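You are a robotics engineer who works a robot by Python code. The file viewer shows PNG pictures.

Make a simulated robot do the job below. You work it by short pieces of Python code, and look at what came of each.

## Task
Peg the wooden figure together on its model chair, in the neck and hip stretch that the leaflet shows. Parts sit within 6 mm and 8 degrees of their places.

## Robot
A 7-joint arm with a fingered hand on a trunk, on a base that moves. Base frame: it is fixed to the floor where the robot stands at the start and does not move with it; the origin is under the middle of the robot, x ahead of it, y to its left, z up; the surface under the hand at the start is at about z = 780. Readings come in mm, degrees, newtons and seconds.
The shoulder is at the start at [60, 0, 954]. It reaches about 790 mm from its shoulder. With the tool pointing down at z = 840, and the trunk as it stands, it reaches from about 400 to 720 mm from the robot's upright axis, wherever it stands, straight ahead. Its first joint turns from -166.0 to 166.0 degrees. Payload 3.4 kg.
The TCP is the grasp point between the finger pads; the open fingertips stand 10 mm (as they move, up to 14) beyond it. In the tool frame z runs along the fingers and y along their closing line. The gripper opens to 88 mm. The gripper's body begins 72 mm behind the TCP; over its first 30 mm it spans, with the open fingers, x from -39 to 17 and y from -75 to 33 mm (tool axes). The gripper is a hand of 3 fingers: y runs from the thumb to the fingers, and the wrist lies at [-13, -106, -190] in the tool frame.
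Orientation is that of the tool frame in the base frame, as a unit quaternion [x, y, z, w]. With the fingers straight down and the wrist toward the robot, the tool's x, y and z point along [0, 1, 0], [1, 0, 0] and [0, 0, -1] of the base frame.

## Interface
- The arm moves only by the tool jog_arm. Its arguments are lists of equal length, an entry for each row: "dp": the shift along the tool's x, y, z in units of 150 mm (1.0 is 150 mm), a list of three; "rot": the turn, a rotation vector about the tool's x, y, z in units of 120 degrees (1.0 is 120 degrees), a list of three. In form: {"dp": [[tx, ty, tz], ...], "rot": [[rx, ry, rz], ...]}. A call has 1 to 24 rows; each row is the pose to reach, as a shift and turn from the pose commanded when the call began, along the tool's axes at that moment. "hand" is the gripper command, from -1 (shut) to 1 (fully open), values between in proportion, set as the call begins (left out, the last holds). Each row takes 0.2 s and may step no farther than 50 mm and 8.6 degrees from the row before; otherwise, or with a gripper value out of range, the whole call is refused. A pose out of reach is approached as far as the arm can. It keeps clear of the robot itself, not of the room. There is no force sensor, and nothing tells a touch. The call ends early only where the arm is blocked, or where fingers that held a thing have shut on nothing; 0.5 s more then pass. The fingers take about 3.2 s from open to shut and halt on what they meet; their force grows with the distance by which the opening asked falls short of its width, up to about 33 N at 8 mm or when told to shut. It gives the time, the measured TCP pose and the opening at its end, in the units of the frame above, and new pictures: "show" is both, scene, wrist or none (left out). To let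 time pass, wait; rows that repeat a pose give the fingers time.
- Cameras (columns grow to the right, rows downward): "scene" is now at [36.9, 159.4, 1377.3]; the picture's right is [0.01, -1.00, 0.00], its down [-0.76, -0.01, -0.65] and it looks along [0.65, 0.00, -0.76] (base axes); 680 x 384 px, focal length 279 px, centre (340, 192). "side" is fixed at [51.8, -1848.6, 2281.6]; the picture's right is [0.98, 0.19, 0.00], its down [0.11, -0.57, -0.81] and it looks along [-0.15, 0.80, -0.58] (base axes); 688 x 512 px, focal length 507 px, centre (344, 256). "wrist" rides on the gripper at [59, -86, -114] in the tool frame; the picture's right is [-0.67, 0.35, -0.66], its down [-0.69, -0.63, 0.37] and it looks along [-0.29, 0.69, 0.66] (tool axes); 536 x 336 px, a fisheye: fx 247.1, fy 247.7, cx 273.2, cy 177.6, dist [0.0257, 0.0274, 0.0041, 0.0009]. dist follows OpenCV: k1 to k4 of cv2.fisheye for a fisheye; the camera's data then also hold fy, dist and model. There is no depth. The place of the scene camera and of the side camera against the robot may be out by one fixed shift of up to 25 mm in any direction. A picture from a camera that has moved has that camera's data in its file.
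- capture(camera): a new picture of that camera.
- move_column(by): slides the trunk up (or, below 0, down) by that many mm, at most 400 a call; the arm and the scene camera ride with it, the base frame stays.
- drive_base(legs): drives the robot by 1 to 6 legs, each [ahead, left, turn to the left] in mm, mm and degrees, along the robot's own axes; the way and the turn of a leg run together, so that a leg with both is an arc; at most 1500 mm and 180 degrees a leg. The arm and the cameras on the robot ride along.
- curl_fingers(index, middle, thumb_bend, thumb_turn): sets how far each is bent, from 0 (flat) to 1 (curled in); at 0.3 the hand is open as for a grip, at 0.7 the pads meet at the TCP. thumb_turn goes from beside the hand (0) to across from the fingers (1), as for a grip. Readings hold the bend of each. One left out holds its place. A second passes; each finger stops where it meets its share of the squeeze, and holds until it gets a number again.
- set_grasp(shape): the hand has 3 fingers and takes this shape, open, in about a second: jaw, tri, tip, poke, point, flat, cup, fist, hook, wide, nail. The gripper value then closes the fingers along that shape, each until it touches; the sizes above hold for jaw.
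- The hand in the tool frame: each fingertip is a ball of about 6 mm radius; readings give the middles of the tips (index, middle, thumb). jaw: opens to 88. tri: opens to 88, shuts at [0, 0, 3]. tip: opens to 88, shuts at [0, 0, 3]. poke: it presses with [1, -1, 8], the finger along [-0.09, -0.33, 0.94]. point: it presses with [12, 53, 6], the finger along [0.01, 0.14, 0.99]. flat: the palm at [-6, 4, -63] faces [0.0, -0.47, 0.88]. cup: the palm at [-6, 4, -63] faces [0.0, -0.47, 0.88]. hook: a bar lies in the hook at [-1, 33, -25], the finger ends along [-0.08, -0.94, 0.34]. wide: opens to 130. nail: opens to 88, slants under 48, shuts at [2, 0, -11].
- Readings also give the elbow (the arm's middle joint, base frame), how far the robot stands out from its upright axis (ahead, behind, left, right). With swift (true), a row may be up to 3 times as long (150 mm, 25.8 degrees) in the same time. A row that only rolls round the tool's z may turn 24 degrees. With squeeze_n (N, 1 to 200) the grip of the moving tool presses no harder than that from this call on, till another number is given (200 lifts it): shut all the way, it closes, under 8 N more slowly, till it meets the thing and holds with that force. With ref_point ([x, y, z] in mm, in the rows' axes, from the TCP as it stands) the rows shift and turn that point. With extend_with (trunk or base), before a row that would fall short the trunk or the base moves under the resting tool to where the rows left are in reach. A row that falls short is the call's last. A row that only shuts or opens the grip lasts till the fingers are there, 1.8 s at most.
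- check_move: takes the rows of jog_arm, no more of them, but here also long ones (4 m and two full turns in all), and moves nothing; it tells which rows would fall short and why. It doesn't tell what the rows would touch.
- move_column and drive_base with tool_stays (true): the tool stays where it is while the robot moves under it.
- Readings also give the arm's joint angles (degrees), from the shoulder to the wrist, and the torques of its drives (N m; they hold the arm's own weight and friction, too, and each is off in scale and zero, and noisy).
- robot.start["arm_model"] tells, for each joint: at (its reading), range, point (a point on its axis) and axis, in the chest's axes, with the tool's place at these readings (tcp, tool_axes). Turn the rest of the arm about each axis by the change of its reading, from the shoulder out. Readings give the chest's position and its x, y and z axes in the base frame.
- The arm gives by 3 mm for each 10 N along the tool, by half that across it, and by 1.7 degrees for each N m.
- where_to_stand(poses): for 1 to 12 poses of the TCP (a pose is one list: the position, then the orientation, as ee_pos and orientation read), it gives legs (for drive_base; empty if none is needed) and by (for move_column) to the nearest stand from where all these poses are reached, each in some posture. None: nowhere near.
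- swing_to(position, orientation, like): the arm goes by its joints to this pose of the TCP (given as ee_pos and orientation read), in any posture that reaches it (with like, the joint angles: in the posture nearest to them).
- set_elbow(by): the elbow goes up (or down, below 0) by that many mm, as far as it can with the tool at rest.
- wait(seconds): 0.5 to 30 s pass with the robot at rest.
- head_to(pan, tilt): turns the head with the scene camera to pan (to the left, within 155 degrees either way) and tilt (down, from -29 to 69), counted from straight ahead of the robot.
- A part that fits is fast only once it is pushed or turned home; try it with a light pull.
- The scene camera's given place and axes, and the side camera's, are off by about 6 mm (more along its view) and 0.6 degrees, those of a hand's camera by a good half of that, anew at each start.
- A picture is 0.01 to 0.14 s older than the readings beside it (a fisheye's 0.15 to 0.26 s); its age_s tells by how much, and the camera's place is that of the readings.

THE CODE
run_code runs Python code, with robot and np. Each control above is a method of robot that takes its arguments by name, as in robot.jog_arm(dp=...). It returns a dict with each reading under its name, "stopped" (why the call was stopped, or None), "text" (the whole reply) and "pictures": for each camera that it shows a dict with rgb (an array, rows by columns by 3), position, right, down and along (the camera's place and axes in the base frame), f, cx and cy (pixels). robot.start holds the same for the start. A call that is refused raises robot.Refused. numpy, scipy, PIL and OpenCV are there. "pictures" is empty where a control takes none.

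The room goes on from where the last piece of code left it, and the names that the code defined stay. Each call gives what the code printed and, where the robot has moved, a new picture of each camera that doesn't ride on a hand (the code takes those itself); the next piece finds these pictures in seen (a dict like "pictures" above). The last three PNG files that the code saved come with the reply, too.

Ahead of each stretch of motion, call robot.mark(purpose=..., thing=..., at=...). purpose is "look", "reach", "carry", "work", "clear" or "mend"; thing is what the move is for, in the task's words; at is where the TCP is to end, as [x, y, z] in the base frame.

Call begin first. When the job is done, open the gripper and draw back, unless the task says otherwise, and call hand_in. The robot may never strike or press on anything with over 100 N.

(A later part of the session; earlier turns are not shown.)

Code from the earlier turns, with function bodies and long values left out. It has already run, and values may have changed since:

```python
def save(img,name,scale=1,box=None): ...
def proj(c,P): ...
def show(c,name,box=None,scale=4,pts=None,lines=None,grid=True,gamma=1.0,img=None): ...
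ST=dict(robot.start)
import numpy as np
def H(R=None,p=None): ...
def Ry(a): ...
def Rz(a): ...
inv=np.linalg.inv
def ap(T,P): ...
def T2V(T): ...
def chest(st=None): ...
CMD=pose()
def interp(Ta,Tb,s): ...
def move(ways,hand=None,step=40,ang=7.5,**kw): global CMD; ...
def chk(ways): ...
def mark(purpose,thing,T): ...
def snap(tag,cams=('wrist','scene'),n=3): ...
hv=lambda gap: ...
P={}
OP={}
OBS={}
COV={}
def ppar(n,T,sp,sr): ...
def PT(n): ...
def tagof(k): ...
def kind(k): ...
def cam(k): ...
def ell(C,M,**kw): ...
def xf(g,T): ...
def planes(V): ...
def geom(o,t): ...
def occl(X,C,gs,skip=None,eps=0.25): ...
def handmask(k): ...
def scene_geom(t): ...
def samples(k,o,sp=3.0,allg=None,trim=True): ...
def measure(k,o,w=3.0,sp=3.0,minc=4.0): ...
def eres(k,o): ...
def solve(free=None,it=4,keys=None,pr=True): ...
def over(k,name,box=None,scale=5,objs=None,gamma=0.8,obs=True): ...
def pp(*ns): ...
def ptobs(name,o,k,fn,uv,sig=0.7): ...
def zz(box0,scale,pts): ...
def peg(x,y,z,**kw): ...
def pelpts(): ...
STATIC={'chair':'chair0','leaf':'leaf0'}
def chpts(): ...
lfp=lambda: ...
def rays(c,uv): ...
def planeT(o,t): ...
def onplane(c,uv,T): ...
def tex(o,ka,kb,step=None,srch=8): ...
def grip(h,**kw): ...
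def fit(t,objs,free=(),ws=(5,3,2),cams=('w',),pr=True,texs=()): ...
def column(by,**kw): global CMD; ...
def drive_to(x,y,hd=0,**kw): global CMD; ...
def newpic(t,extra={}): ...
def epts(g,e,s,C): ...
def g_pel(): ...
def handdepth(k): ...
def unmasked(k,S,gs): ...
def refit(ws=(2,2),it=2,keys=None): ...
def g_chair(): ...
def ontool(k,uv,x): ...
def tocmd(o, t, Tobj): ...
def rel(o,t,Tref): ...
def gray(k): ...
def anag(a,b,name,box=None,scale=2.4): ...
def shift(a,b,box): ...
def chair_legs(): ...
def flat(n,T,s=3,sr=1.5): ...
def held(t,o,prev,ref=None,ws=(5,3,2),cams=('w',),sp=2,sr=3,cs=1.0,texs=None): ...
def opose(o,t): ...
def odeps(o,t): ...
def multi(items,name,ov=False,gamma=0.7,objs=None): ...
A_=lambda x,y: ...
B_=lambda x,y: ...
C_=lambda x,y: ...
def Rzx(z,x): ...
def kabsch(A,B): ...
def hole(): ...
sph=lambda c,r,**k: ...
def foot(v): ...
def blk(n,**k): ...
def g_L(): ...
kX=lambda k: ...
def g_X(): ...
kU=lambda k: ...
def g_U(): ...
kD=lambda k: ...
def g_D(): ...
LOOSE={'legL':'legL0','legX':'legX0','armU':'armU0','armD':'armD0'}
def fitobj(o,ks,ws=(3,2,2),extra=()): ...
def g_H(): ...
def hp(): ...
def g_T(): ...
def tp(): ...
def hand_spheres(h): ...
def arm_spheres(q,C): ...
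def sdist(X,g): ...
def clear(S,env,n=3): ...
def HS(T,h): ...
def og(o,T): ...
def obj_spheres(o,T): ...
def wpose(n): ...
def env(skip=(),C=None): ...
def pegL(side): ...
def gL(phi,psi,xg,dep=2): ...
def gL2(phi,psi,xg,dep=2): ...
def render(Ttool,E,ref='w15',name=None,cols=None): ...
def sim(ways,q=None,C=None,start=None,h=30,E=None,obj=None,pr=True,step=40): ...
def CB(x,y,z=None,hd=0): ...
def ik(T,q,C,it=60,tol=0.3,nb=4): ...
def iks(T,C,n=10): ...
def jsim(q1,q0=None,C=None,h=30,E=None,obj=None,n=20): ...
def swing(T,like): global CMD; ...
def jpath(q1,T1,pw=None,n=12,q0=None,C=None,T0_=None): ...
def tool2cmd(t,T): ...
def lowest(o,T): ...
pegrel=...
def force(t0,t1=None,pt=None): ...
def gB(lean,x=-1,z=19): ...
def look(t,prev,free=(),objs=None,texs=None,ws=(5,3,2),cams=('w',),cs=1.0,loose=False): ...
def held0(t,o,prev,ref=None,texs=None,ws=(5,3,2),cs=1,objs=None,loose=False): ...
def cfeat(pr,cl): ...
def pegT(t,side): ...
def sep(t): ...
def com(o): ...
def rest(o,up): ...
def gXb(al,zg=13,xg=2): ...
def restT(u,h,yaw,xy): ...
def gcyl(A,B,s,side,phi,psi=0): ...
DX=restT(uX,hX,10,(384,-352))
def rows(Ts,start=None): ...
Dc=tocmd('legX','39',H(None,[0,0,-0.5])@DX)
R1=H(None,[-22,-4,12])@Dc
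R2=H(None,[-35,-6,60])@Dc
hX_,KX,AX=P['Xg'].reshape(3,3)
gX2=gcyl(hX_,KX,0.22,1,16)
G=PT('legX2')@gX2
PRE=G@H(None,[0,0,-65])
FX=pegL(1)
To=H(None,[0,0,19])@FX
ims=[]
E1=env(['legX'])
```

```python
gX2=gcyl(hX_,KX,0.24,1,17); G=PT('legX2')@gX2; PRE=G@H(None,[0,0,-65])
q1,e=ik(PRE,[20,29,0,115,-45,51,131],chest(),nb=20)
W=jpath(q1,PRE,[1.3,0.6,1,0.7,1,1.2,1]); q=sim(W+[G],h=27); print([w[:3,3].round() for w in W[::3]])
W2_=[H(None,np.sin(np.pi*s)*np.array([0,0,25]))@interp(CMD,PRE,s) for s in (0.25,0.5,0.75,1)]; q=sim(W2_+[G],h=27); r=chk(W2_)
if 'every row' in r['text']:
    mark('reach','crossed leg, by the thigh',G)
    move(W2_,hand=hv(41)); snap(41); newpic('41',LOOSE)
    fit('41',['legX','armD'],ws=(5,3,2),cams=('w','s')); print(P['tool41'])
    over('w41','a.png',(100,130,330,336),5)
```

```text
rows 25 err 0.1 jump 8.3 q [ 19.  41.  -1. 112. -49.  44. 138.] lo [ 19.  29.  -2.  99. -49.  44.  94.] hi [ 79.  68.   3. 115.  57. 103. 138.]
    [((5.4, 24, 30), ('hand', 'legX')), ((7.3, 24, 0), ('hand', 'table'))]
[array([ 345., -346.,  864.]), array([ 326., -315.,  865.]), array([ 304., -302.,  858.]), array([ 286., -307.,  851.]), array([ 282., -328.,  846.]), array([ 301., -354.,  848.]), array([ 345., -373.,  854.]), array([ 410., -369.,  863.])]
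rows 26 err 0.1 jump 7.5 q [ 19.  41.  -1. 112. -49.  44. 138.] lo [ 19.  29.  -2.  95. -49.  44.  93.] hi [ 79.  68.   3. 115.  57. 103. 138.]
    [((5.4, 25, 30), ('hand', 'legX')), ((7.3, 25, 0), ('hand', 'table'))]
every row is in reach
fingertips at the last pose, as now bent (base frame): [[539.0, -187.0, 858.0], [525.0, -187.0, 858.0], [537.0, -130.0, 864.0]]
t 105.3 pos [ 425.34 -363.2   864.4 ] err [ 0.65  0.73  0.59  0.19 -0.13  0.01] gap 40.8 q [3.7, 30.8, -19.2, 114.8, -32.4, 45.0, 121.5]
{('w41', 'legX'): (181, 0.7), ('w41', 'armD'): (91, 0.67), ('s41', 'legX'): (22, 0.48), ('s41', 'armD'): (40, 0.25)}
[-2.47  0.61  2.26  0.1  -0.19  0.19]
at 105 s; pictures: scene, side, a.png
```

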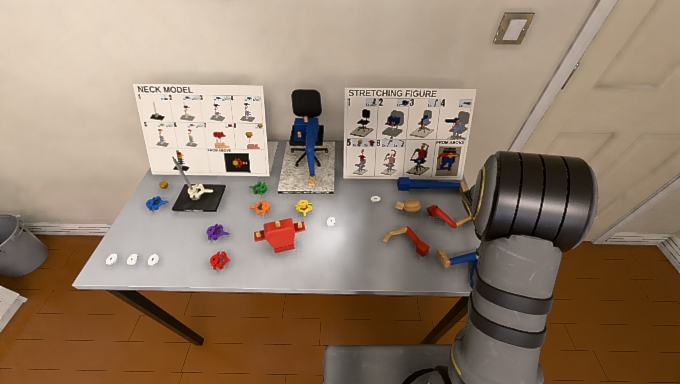

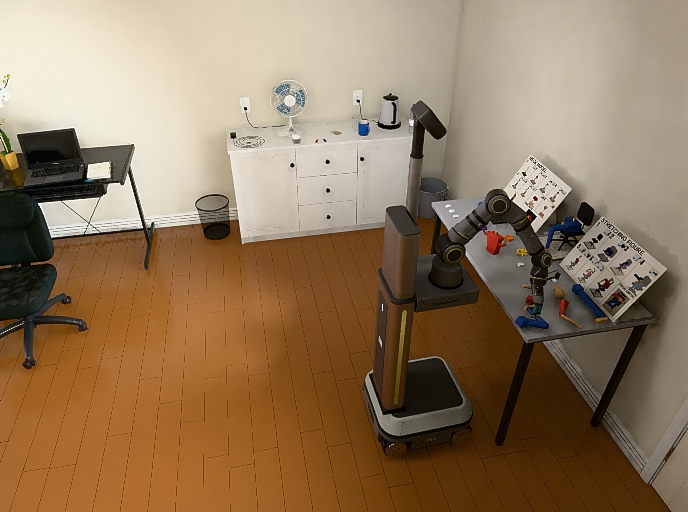

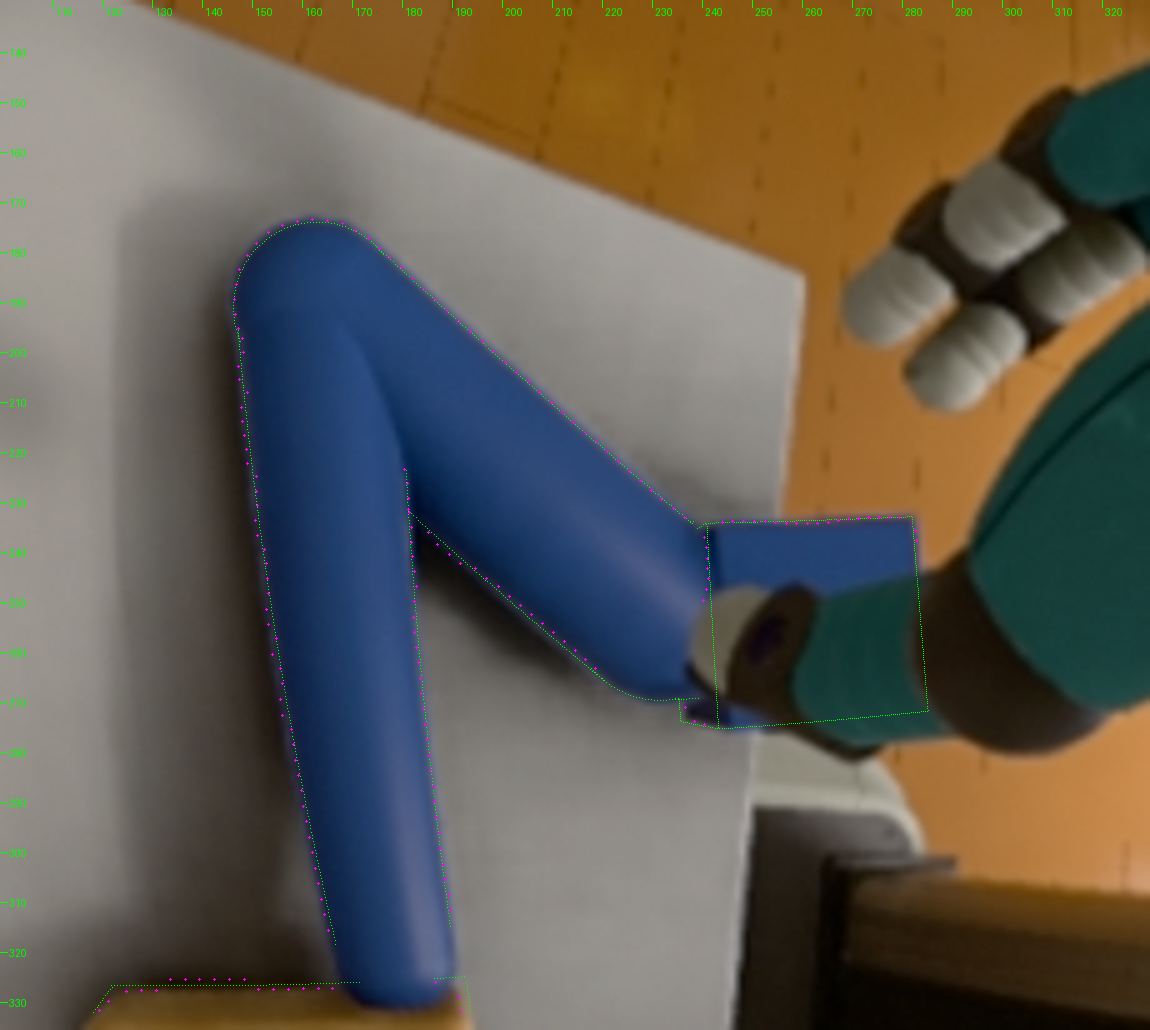

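```python
def local(ks,objs,free,ws=(2.5,2)):
    for w in ws:
        for k in ks:
            for o in objs:
                if (o,tagof(k)) in OP: measure(k,o,w=w)
        solve(list(free)+['tool'+tagof(k) for k in ks]+['c'+k for k in ks if kind(k)=='s']+[OP[(o,tagof(k))] for k in ks for o in objs if (o,tagof(k)) in OP],it=2,pr=False)
    print({(k,o):round(float(np.median(np.abs(eres(k,o)))),2) for k in ks for o in objs if (k,o) in OBS})
local(['w16','w37','w38','w39','w40','w41','s40'],['legX'],['Xg','Xf','xrad'])
pp('Xg','xrad','legX2'); print(P['tool40'],P['tool41'],lowest('legX',PT('legX2')).min())
hX_,KX,AX=P['Xg'].reshape(3,3); s=(-37.5-hX_[0])/(KX[0]-hX_[0]); gX2=gcyl(hX_,KX,s,1,17); G=PT('legX2')@gX2; print(s,clear(HS(G,26.5),env(),3))
Gc=tool2cmd('41',G)
move([(Gc@H(None,[0,0,-24]),22),(Gc,8)]); snap(42,('wrist',)); newpic('42',LOOSE)
fit('42',['legX','armD'],ws=(5,3,2)); local(['w41','w42'],['legX'],['Xg','Xf','xrad'])
print(T2V(inv(PT('tool42'))@PT('legX2')@gX2),P['tool42'])
over('w42','a.png',(150,110,380,336),4);
```

```text
{('w16', 'legX'): 0.44, ('w37', 'legX'): 0.44, ('w38', 'legX'): 0.36, ('w39', 'legX'): 0.57, ('w40', 'legX'): 0.41, ('w41', 'legX'): 0.61, ('s40', 'legX'): 0.31}
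Xg [-25.51   5.11  17.66 -81.62  51.22  34.37 -70.68 -43.76  43.71] +- [4.11 3.37 1.25 0.11 0.17 0.2  0.56 4.69 0.51]
xrad [15.22 13.61 13.2   8.41] +- [0.13 0.07 0.08 0.23]
legX2 [ 382.75 -352.37  788.62  -28.1    -3.85 -166.79] +- [0.19 0.24 0.33 0.16 0.13 0.11]
[ 0.91  0.32 -1.28  0.06 -0.11  0.05] [-1.09  0.32  1.02 -0.01 -0.03  0.02] 781.3110657362989
0.21372486453826073 [(4.8, 'legX', 14), (7.4, 'table', 0), (95.9, 'armU', 33)]
t 106.9 pos [ 428.9  -361.61  796.9 ] err [ 0.73 -0.26 -0.37 -0.13  0.09 -0.01] gap 40.8 q [3.4, 43.9, -18.7, 110.4, -31.7, 39.0, 125.6]
{('w42', 'legX'): (184, 0.61)}
{('w41', 'legX'): 0.59, ('w42', 'legX'): 0.48}
[-0.5  -1.23 -0.72  0.12  0.11  0.17] [-0.71  0.41  1.19  0.05 -0.02  0.1 ]
at 107 s; pictures: scene, side, a.png
```

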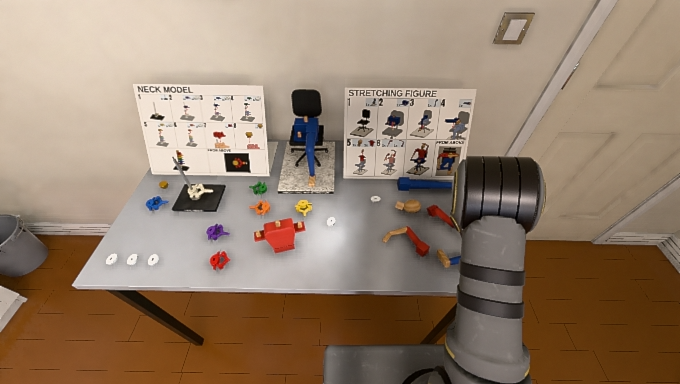

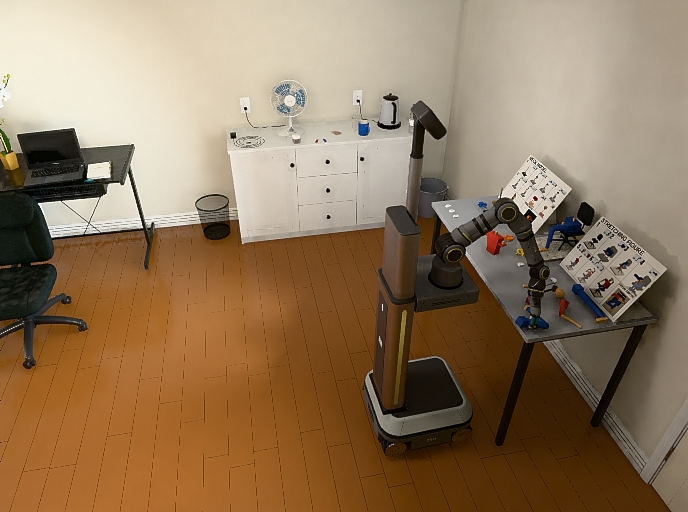

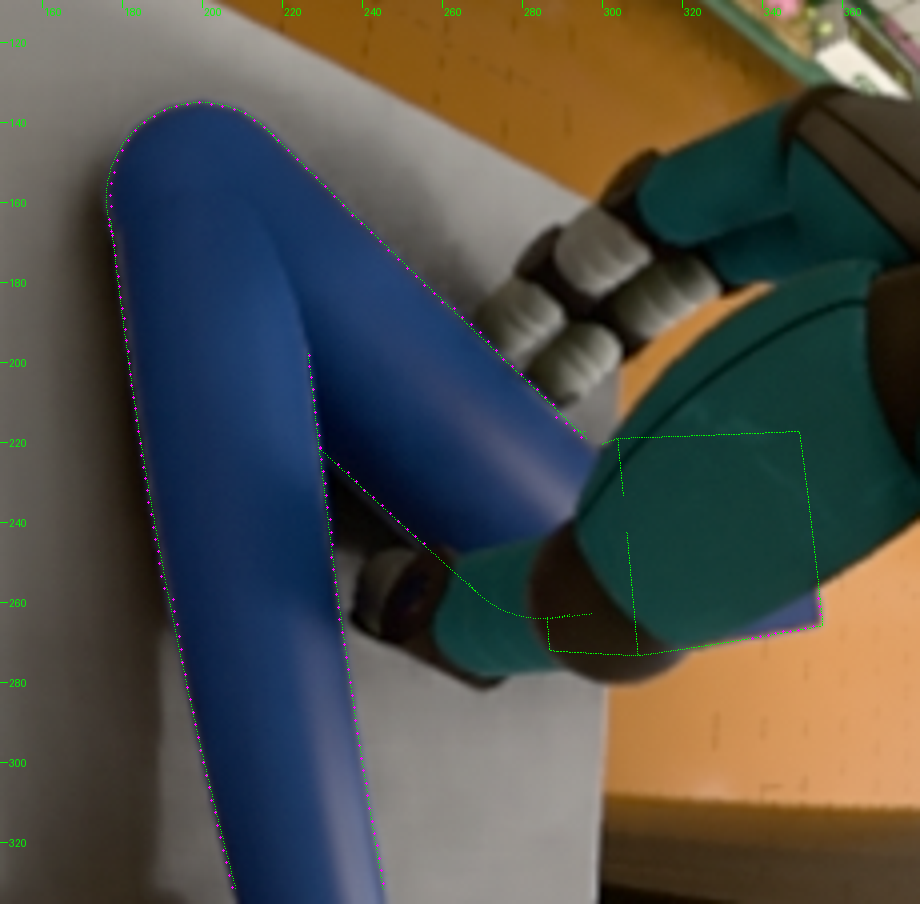

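```python
grip(-1,squeeze_n=25)
FX=pegL(1); mark('carry','crossed leg onto the pelvis peg on the figure\'s right',FX@gX2)
move([(H(None,[0,0,35])@CMD,12)]); snap(43)
LOOSE.pop('legX'); ppar('h_legX43',inv(PT('tool42'))@PT('legX2'),2,4); newpic('43',{**LOOSE,'legX':'h_legX43'})
fit('43',['legX','armD'],['h_legX43'],ws=(6,4,2,2)); print(P['h_legX43'],ST['fingertips'])
over('w43','a.png',(150,110,380,336),3);
gh=inv(PT('h_legX43')); C2=CB(255,90); sh=C2[:3,3]-chest()[:3,3]
Tp=H(None,[-70,0,60])@FX@gh; P0=H(None,-sh)@Tp
q1,e=ik(P0,[0,50,0,60,26,70,-54],chest(),nb=20); print(q1,e)
U=H(None,[10,5,50])@CMD; qU,e=ik(U,ST['joint angles'],chest())
W=[U]+jpath(q1,P0,q0=qU,T0_=U); q=sim(W,h=21,obj=('legX',inv(gh))); print([w[:3,3].round() for w in W[::3]]); r=chk(W[::2])
```

```text
t 108.3 stopped None gap 21.6 tips [[6.2, 17.7, 2.4], [-8.7, 17.7, 3.1], [-0.2, -19.7, 1.9]] err [ 0.8   0.15 -0.67 -0.13  0.09 -0.01]
t 109.6 pos [ 426.8  -361.66  832.4 ] err [-1.37 -0.31  0.13 -0.13  0.09 -0.01] gap 21.6 q [2.9, 37.5, -19.4, 112.2, -31.3, 43.0, 122.8]
{('w43', 'legX'): (178, 0.48), ('w43', 'armD'): (58, 0.7)}
{('w43', 'legX'): (177, 0.5), ('w43', 'armD'): (57, 0.68)}
[-0.56 -1.43 -0.06  3.66 -2.56  2.28] [[6.2, 17.7, 2.4], [-8.7, 17.7, 3.1], [-0.2, -19.7, 1.9]]
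[  2.62  30.53   0.01  84.99  31.7   65.9  -64.22] 4.920130646133897e-07
rows 28 err 0.1 jump 8.2 q [  3.  31.   1.  85.  31.  66. -64.] lo [  3.  29. -19.  85. -38.  43. -64.] hi [ 18.  38.   2. 112.  31.  66. 124.]
    []
[array([ 438., -356.,  882.]), array([ 453., -316.,  885.]), array([ 466., -275.,  892.]), array([ 478., -238.,  904.]), array([ 490., -204.,  918.]), array([ 503., -171.,  934.]), array([ 515., -143.,  949.]), array([ 530., -115.,  966.]), array([546., -87., 985.])]
every row is in reach
fingertips at the last pose, as now bent (base frame): [[534.0, 174.0, 989.0], [547.0, 171.0, 984.0], [532.0, 138.0, 996.0]]
at 110 s; pictures: scene, side, a.png
```

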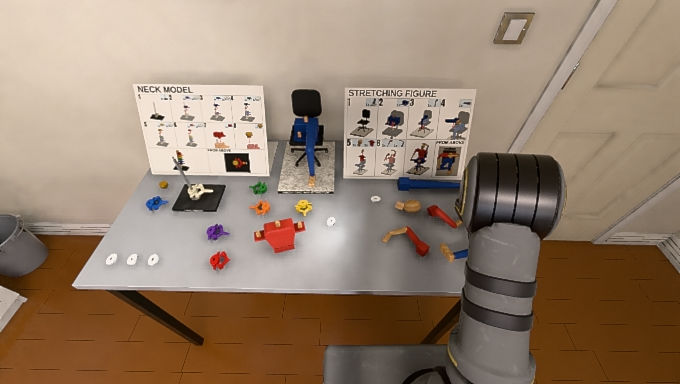

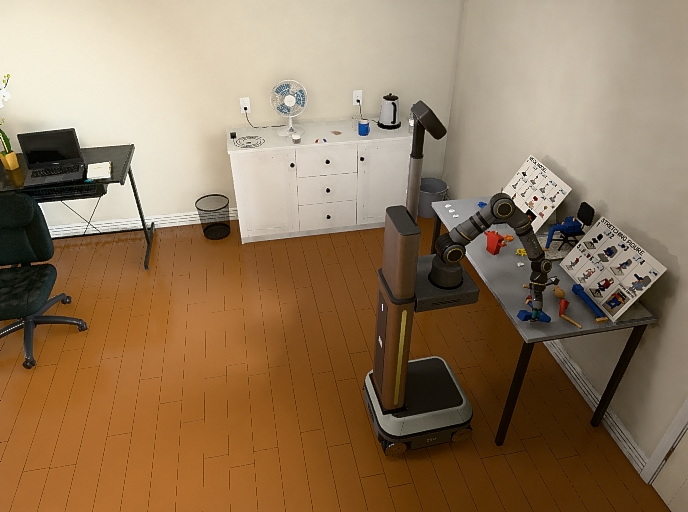

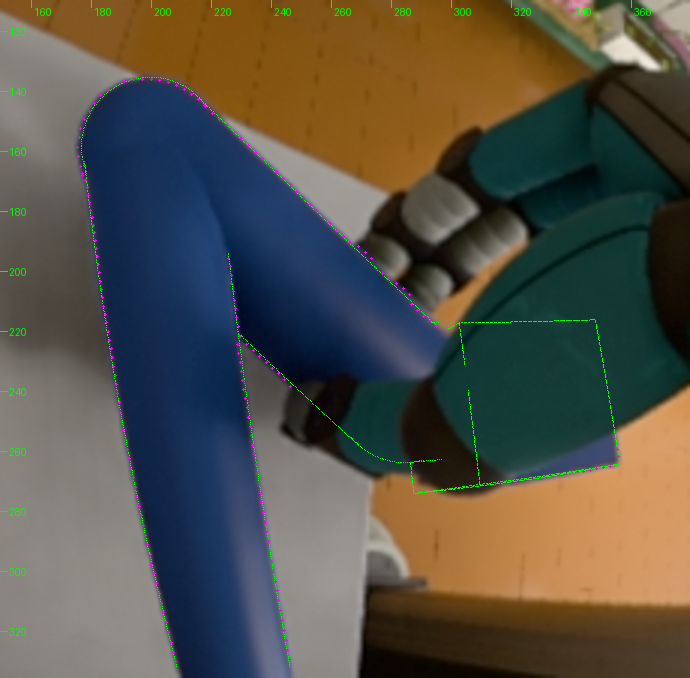

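```python
move(W); snap(44); drive_to(255,90); snap(45)
ppar('h_legX44',PT('h_legX43'),2,4); newpic('44',{**LOOSE,'legX':'h_legX44'})
flat('chair45',PT('chair25'),1.5,0.7); STATIC['chair']='chair45'; newpic('45',{**LOOSE,'legX':'h_legX44'})
fit('44',['legX','torso','leaf','armU','head'],['h_legX44'],ws=(5,3,2),cams=('w','s'))
fit('45',['legX','chair','pelvis','legL','leaf'],['h_legX44','chair45'],ws=(4,3,2),cams=('w','s'),texs=[('chair','w20'),('chair','w6')])
solve(['h_legX44','tool44','tool45','cs44','cs45','chair45'],pr=False); print(P['h_legX44'],COV['h_legX44'],P['tool44'],P['tool45'],P['cs44'],P['cs45'])
over('w45','a.png',(100,60,450,336),3.5)
b=lambda k:(lambda q:(int(q[0]-45),int(q[1]-35),int(q[0]+45),int(q[1]+55)))(proj(cam(k),PT('tool'+tagof(k))[:3,3])[0])
multi([('s44',b('s44'),8),('s45',b('s45'),8)],'b.png',True)
```

```text
t 116.2 pos [553.62 -74.85 992.6 ] err [ 0.29  0.15 -0.   -0.09  0.12 -0.01] gap 21.3 q [34.3, 38.7, 45.4, 84.0, 2.1, 61.7, -45.9]
drive None [753.97 163.46 994.  ] [ 252.72   88.68 1082.4    -0.03    0.01    0.29] 21.3 [34.4, 38.8, 45.5, 83.9, 2.2, 61.6, -46.0]
{('w44', 'legX'): (183, 0.29), ('w44', 'torso'): (104, 0.4), ('w44', 'leaf'): (15, 0.1), ('w44', 'head'): (27, 0.43), ('s44', 'legX'): (76, 0.61), ('s44', 'torso'): (74, 0.17), ('s44', 'leaf'): (46, 0.16), ('s44', 'armU'): (62, 0.28), ('s44', 'head'): (27, 0.3)}
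{('w45', 'legX'): (182, 0.34), ('w45', 'chair'): (38, 0.5), ('w45', 'pelvis'): (40, 0.35), ('w45', 'legL'): (140, 0.57), ('s45', 'legX'): (72, 0.65), ('s45', 'chair'): (78, 0.14), ('s45', 'pelvis'): (1, 0.74), ('s45', 'legL'): (52, 0.29), ('s45', 'leaf'): (31, 0.11), 'z_chair45': (1, 0.42), 'tex_chair_w6_w45': (6, 0.55)}
[ 0.24  0.03 -0.17 -1.75  1.26 -0.24] [0.07 0.18 0.16 0.26 0.17 0.16] [ 0.53 -0.55 -0.45 -0.01  0.15 -0.52] [-0.03 -0.25 -1.27 -0.08  0.03 -0.02] [ 0.01 -0.33 -0.49 -0.02 -0.02  0.  ] [ 0.12  0.02  0.05 -0.05  0.01  0.02]
at 118 s; pictures: scene, side, a.png, b.png
```

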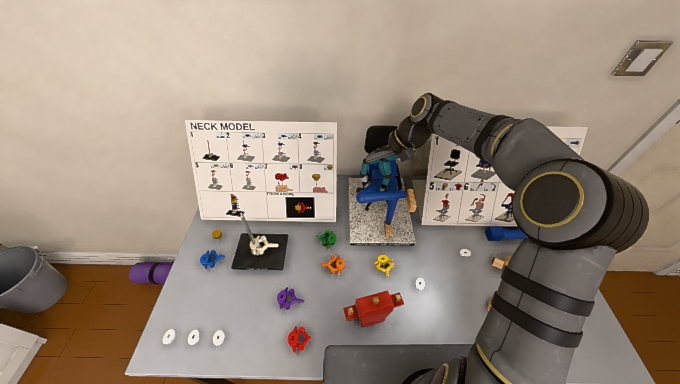

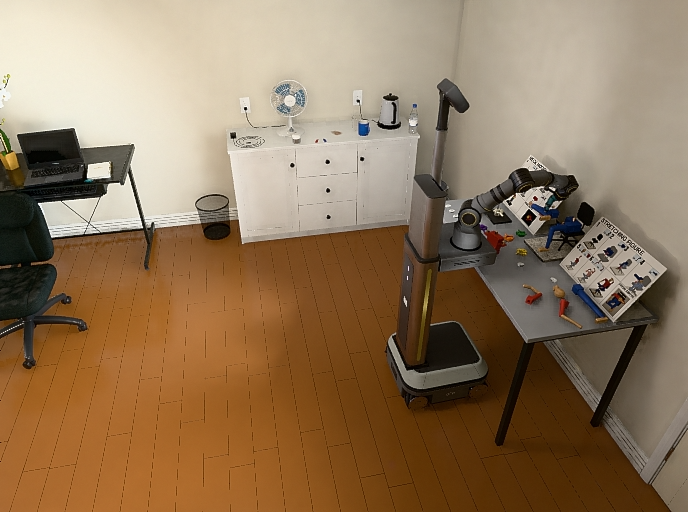

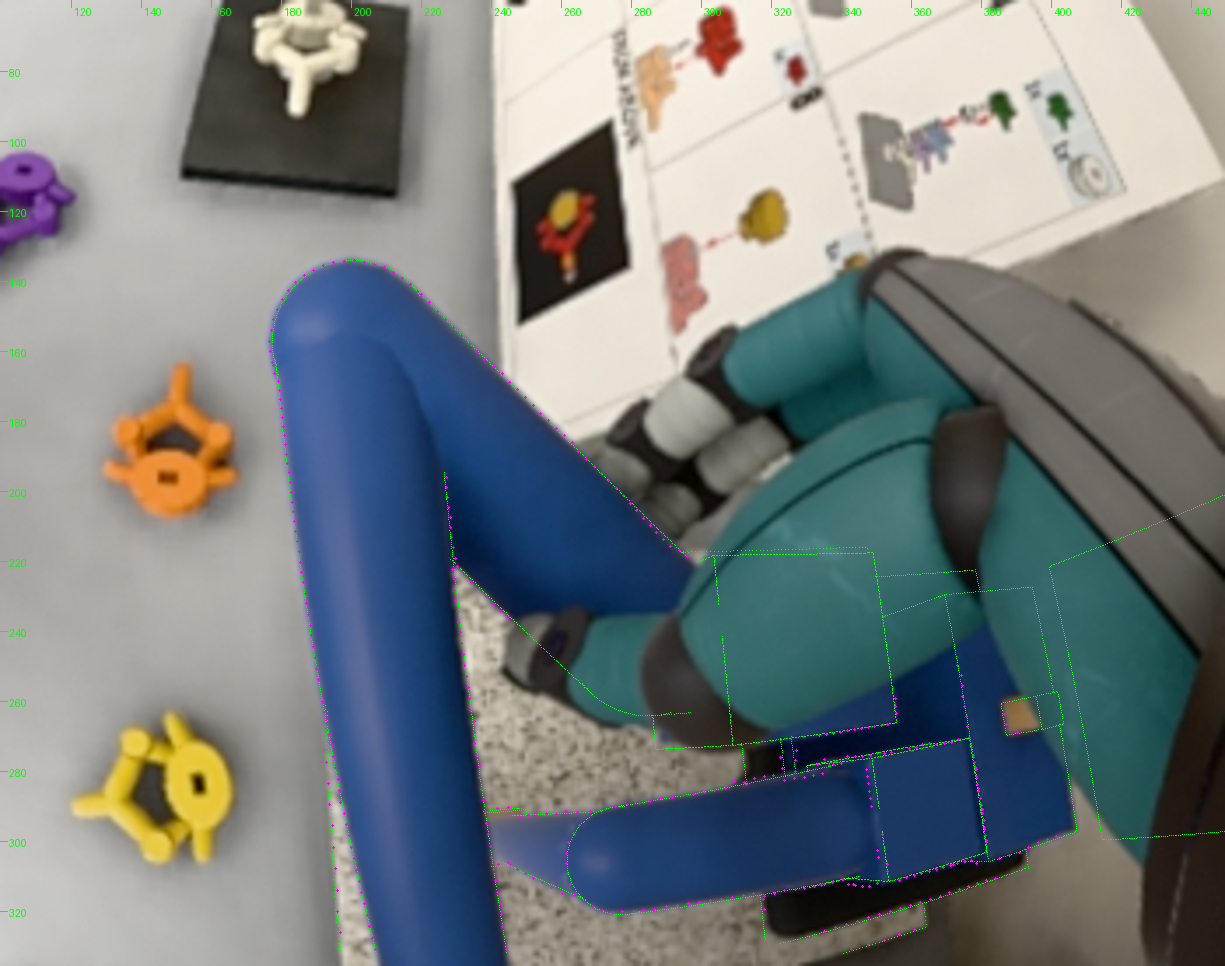

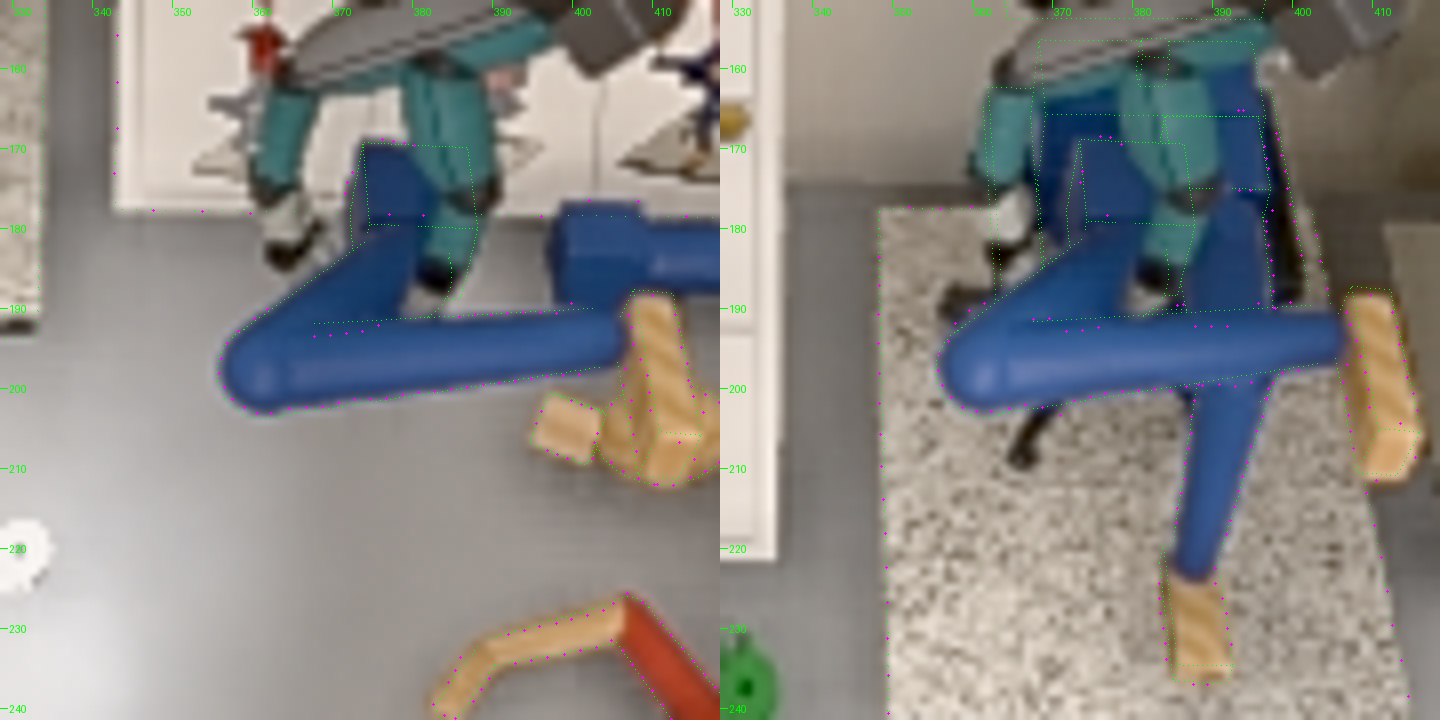

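```python
for k in ('w44','w45'): OBS[(k,'legX')][:,7]*=2.5
for k in ('s44','s45'): OBS[(k,'legX')][:,7]*=0.7
solve(['h_legX44','tool44','tool45','cs44','cs45','chair45'],pr=False); print(P['h_legX44'],COV['h_legX44'])
print('thigh centre in tool',ap(PT('h_legX44'),hX_*(1-s)+KX*s))
FX=pegL(1); A=tocmd('legX','45',FX@H(None,[-10,1,36])); B=tocmd('legX','45',FX@H(None,[-1,0,20]))
q=sim([A,B,tocmd('legX','45',FX)],h=21,obj=('legX',PT('h_legX44')))
move([(A,22),(B,6)]); snap(46)
TX_=[('chair','w20'),('chair','w45')]
held('46','legX','45',ref=pegrel(1),ws=(3,2,2),texs=TX_,cs=0.3,cams=('w','s'),sp=0.15,sr=0.15)
over('w46','a.png',(255,225,430,336),7,gamma=0.5);
```

```text
[ 0.35  0.8  -0.16 -3.04  1.87 -1.  ] [0.14 0.24 0.28 0.31 0.26 0.21]
thigh centre in tool [-1.42 -0.81  1.86]
rows 4 err 0.1 jump 12.7 q [  7.  53.  12.  58.  16.  67. -55.] lo [  7.  39.  12.  58.   2.  62. -55.] hi [ 34.  53.  46.  84.  16.  69. -46.]
    [((-2.4, 3, 141), ('obj', 'pelvis')), ((-1.0, 3, 4), ('obj', 'chairlegs')), ((5.9, 3, 79), ('obj', 'legL')), ((8.6, 3, 4), ('obj', 'chair')), ((10.1, 3, 14), ('hand', 'pelvis')), ((15.1, 3, 14), ('hand', 'chair')), ((20.2, 3, 29), ('hand', 'legL'))]
t 120.5 pos [822.91 160.46 952.3 ] err [-0.98 -0.96 -0.84  0.29  0.08 -0.05] gap 21.3 q [19.9, 56.3, 37.8, 57.3, -6.1, 68.5, -43.8]
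rel [-1.12  0.15 19.88  0.18 -0.07 -0.09] slip [-0.13  0.09  0.13 -0.02 -0.05  0.01] tool [ 0.22  0.34 -0.81] chair [902.23 123.09  -0.45] res {'w46legX': 0.64, 'w46chair': 0.43, 'w46pelvis': 0.47, 'w46legL': 0.49, 's46legX': 0.43, 's46chair': 0.15, 's46leaf': 0.14, 's46pelvis': 0.88, 's46legL': 0.39}
tq [-0.1, -12.92, 3.01, -4.13, 0.34, -0.14, 0.01]
at 121 s; pictures: scene, side, a.png
```

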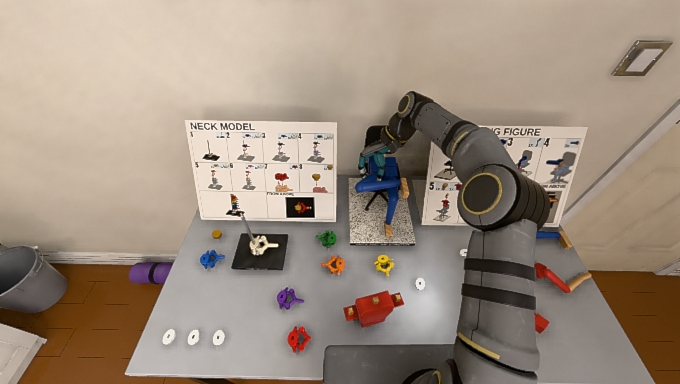

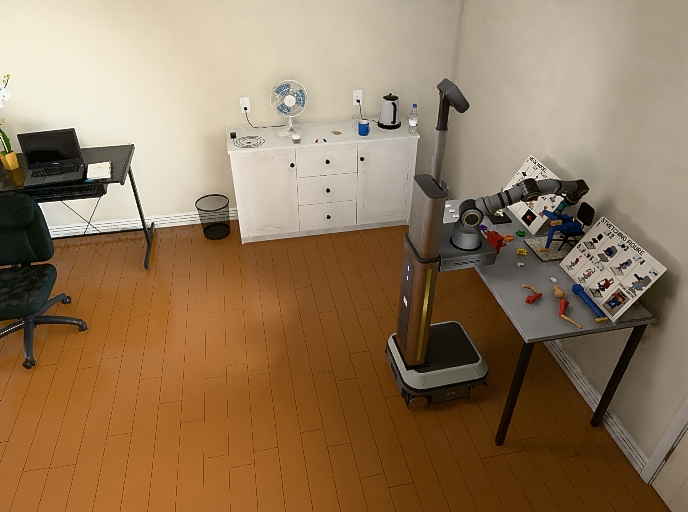

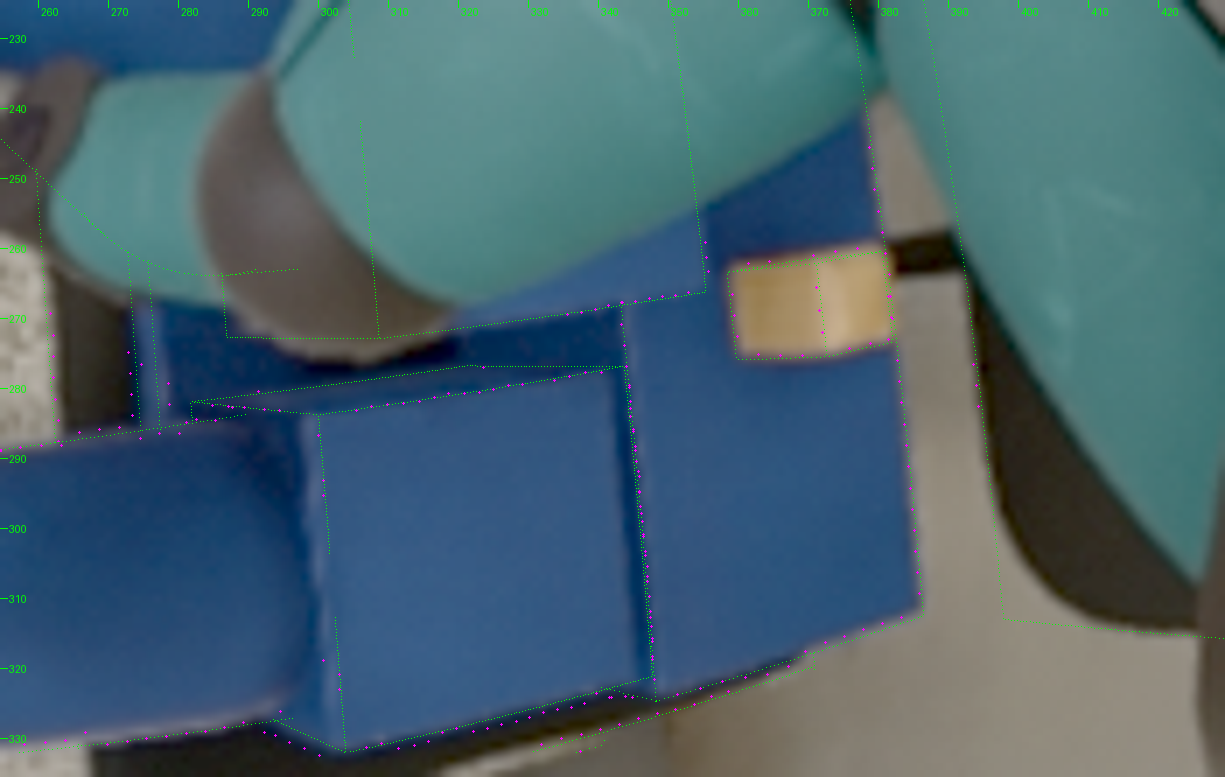

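```python
ppar('m_legL46',pegrel(-1)@H(Ry(-1.5),[0,0,0.4]),0.5,2); STATIC['legL']='m_legL46'
for t in ('35','45','46'): OP[('legL',t)]='m_legL46'
local(['w35','w45','w46','s35'],['legL','pelvis','chair'],[],ws=(2,2,1.5))
print(T2V(inv(pegrel(-1))@PT('m_legL46')),rel('legX','46',pegT('46',1)))
FX=pegT('46',1)
move([(tocmd('legX','46',FX@H(None,[0,0,17])),3),(tocmd('legX','46',FX@H(None,[0,0,10])),2.4)]); snap(47,('wrist',))
held('47','legX','46',ref=pegrel(1),ws=(5,3,2),texs=TX_,cs=0.5,sp=1,sr=1); print('F',force('46'))
```

```text
{('w35', 'legL'): 0.28, ('w35', 'pelvis'): 0.33, ('w35', 'chair'): 0.21, ('w45', 'legL'): 0.38, ('w45', 'pelvis'): 0.39, ('w45', 'chair'): 0.2, ('w46', 'legL'): 0.41, ('w46', 'pelvis'): 0.26, ('w46', 'chair'): 0.28, ('s35', 'legL'): 0.38, ('s35', 'pelvis'): 0.63, ('s35', 'chair'): 0.32}
[ 0.92 -0.03  0.04  0.01 -1.05 -0.16] [-1.61  0.01 20.51  0.26 -0.25 -0.1 ]
t 122.7 pos [824.39 160.35 942.4 ] err [-1.14 -1.07 -0.32  0.12 -0.2  -0.19] gap 21.3 q [19.4, 57.1, 37.3, 57.4, -6.6, 67.5, -43.9]
rel [-0.05 -0.09  9.3   0.03 -0.38 -0.87] slip [-0.06 -0.37  0.56 -0.39  0.28  0.63] tool [ 0.12  0.43 -1.08] chair [902.35 122.89  -0.37] res {'w47legX': 0.57, 'w47chair': 0.29, 'w47pelvis': 0.37, 'w47legL': 0.44}
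tq [0.67, -13.94, 3.19, -3.77, 0.41, 0.03, 0.0]
F [ 0.96  0.34 -1.07]
at 123 s; pictures: scene, side
```

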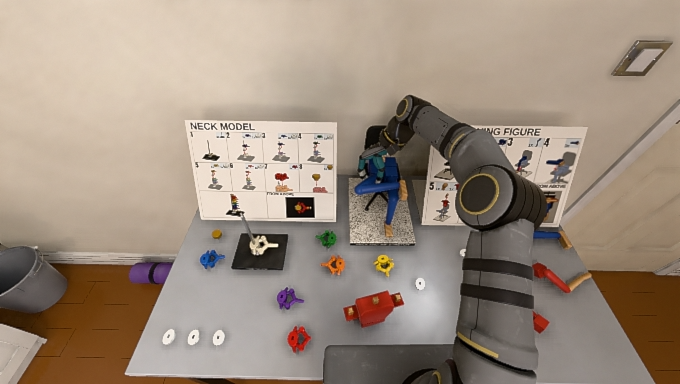

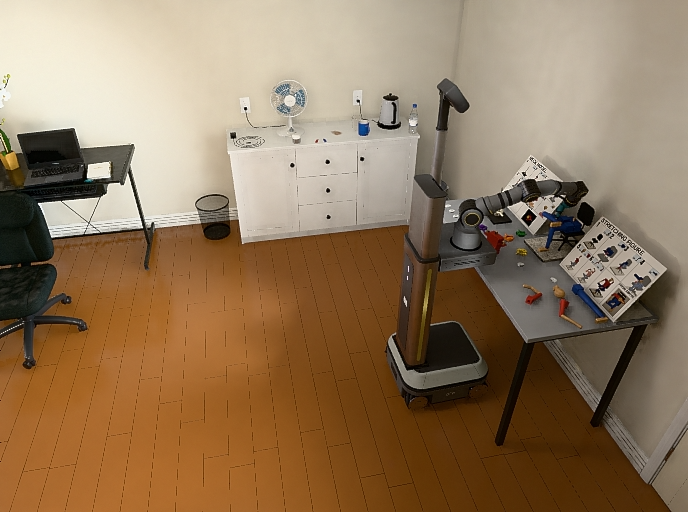

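```python
B=tocmd('legX','46',FX@H(Rz(0.5)@Ry(1.5),[0,0,-3.5]))
mark('work','press the crossed leg home',B)
move([(tocmd('legX','46',FX@H(Rz(0.5),[0,0,2])),3),(B,2)]); snap(48)
held('48','legX','47',ref=pegrel(1),ws=(6,4,2,2),texs=TX_,cs=0.5,sp=2,sr=2,cams=('w','s')); print('F',force('46'))
over('w48','a.png',(160,120,430,336),4,gamma=0.5);
```

```text
t 124.4 pos [824.52 161.61 931.3 ] err [-1.44  0.54  1.11 -0.09 -0.14 -0.04] gap 21.3 q [18.1, 60.0, 36.6, 54.3, -7.0, 69.3, -44.4]
rel [-0.03  0.36 -1.15  0.1  -0.85  0.67] slip [ 0.15  0.75 -1.83 -1.2  -1.79 -0.85] tool [-0.24  0.01 -0.61] chair [902.42 123.2   -0.36] res {'w48legX': 0.59, 'w48chair': 0.32, 'w48pelvis': 0.27, 'w48legL': 0.34, 's48legX': 0.34, 's48chair': 0.13, 's48leaf': 0.12, 's48pelvis': 1.08, 's48legL': 0.4}
tq [-0.27, -12.16, 2.32, -3.76, 0.14, -0.04, 0.01]
F [0.48 0.42 1.56]
at 124 s; pictures: scene, side, a.png
```

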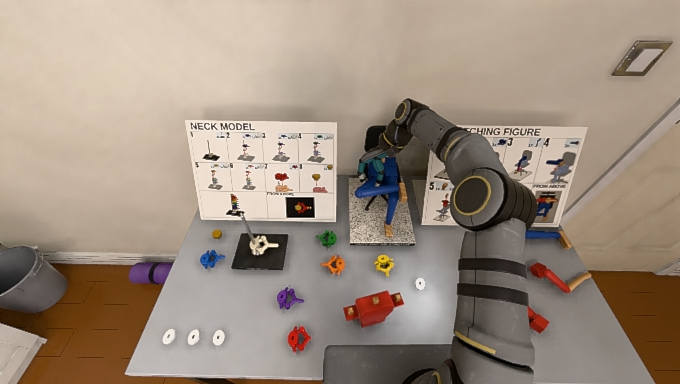

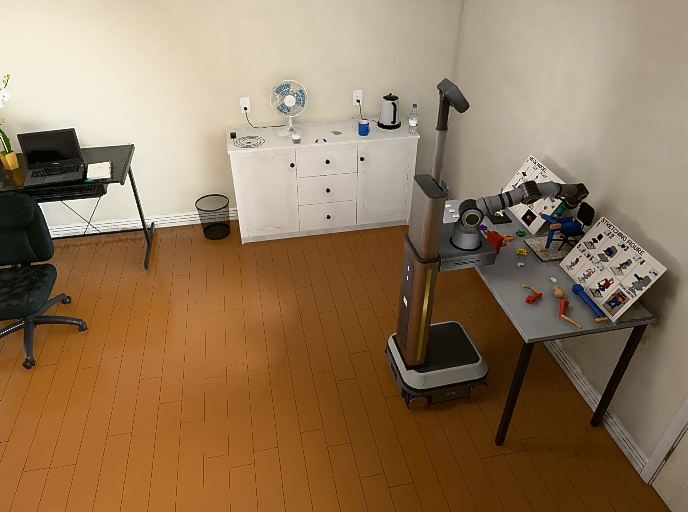

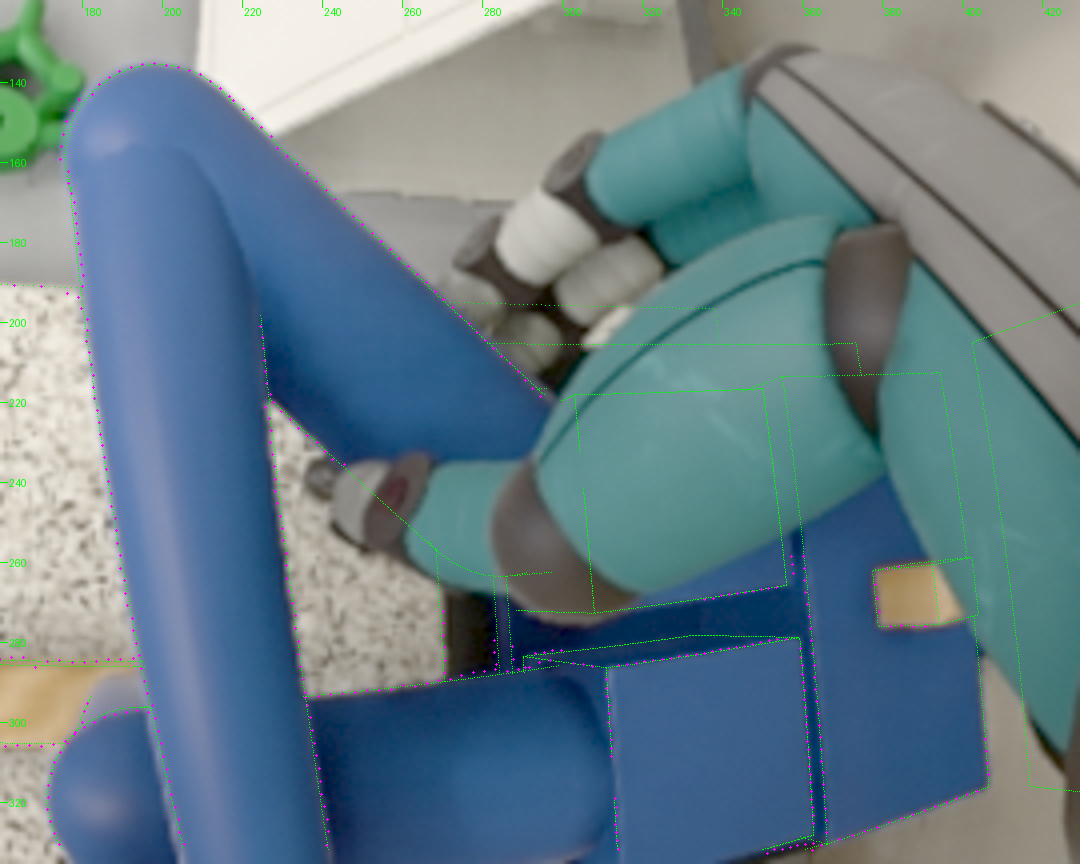

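```python
ppar('m_legX',pegrel(1)@H(Ry(-1.5)),0.7,2); STATIC['legX']='m_legX'
U1=CMD@H(None,[0,0,-35]); U2=H(None,[-25,0,35])@U1; sim([U1,U2],h=25.5,step=10)
mark('clear','crossed leg',U2); grip(hv(39)); move([(U1,14),U2]); snap(49)
look('49','48',['m_legX'],cams=('w','s'),texs=TX_,ws=(3,2,2)); print(T2V(inv(pegrel(1))@PT('m_legX')))
over('w49','a.png',(140,120,430,336),4,gamma=0.5); show(cam('w44'),'b.png',scale=2.4); multi([('s49',(335,140,430,250),7),('w40',(235,70,300,135),10)],'c.png')
```

```text
rows 9 err 0.1 jump 7.2 q [  0.  48.   0.  55.  25.  78. -54.] lo [  0.  48.   0.  42.  -7.  69. -54.] hi [ 18.  60.  37.  55.  25.  78. -44.]
    [((3.9, 0, 28), ('hand', 'legX')), ((15.2, 0, 14), ('hand', 'pelvis')), ((18.1, 0, 14), ('hand', 'chair')), ((20.6, 0, 28), ('hand', 'legL'))]
t 125.8 stopped None gap 38.8 tips [[5.2, 25.5, 2.8], [-8.5, 24.6, 3.4], [0.4, -26.9, 3.1]] err [-1.37  0.94  0.71 -0.04 -0.02 -0.07]
t 127.4 pos [812.35 164.29 996.2 ] err [-1.95  0.5  -1.23  0.01 -0.2  -0.06] gap 38.4 q [19.0, 52.4, 37.9, 55.2, -5.0, 75.3, -41.9]
tool [ 0.6   0.36 -1.13 -0.14 -0.18 -0.03] chair [901.04 123.45  -0.4 ] res {'w49chair': 0.17, 'w49pelvis': 0.43, 'w49legL': 0.46, 'w49legX': 0.79, 's49chair': 0.15, 's49leaf': 0.12, 's49pelvis': 0.86, 's49legL': 0.42, 's49legX': 0.55}
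m_legX [-39.26  23.03   5.65   0.37  -1.68   1.67] +- [0.26 0.34 0.43 0.62 0.32 0.14]
[ 1.39  1.89 -1.29  0.29 -2.03  2.02]
at 127 s; pictures: scene, side, a.png, b.png, c.png
```

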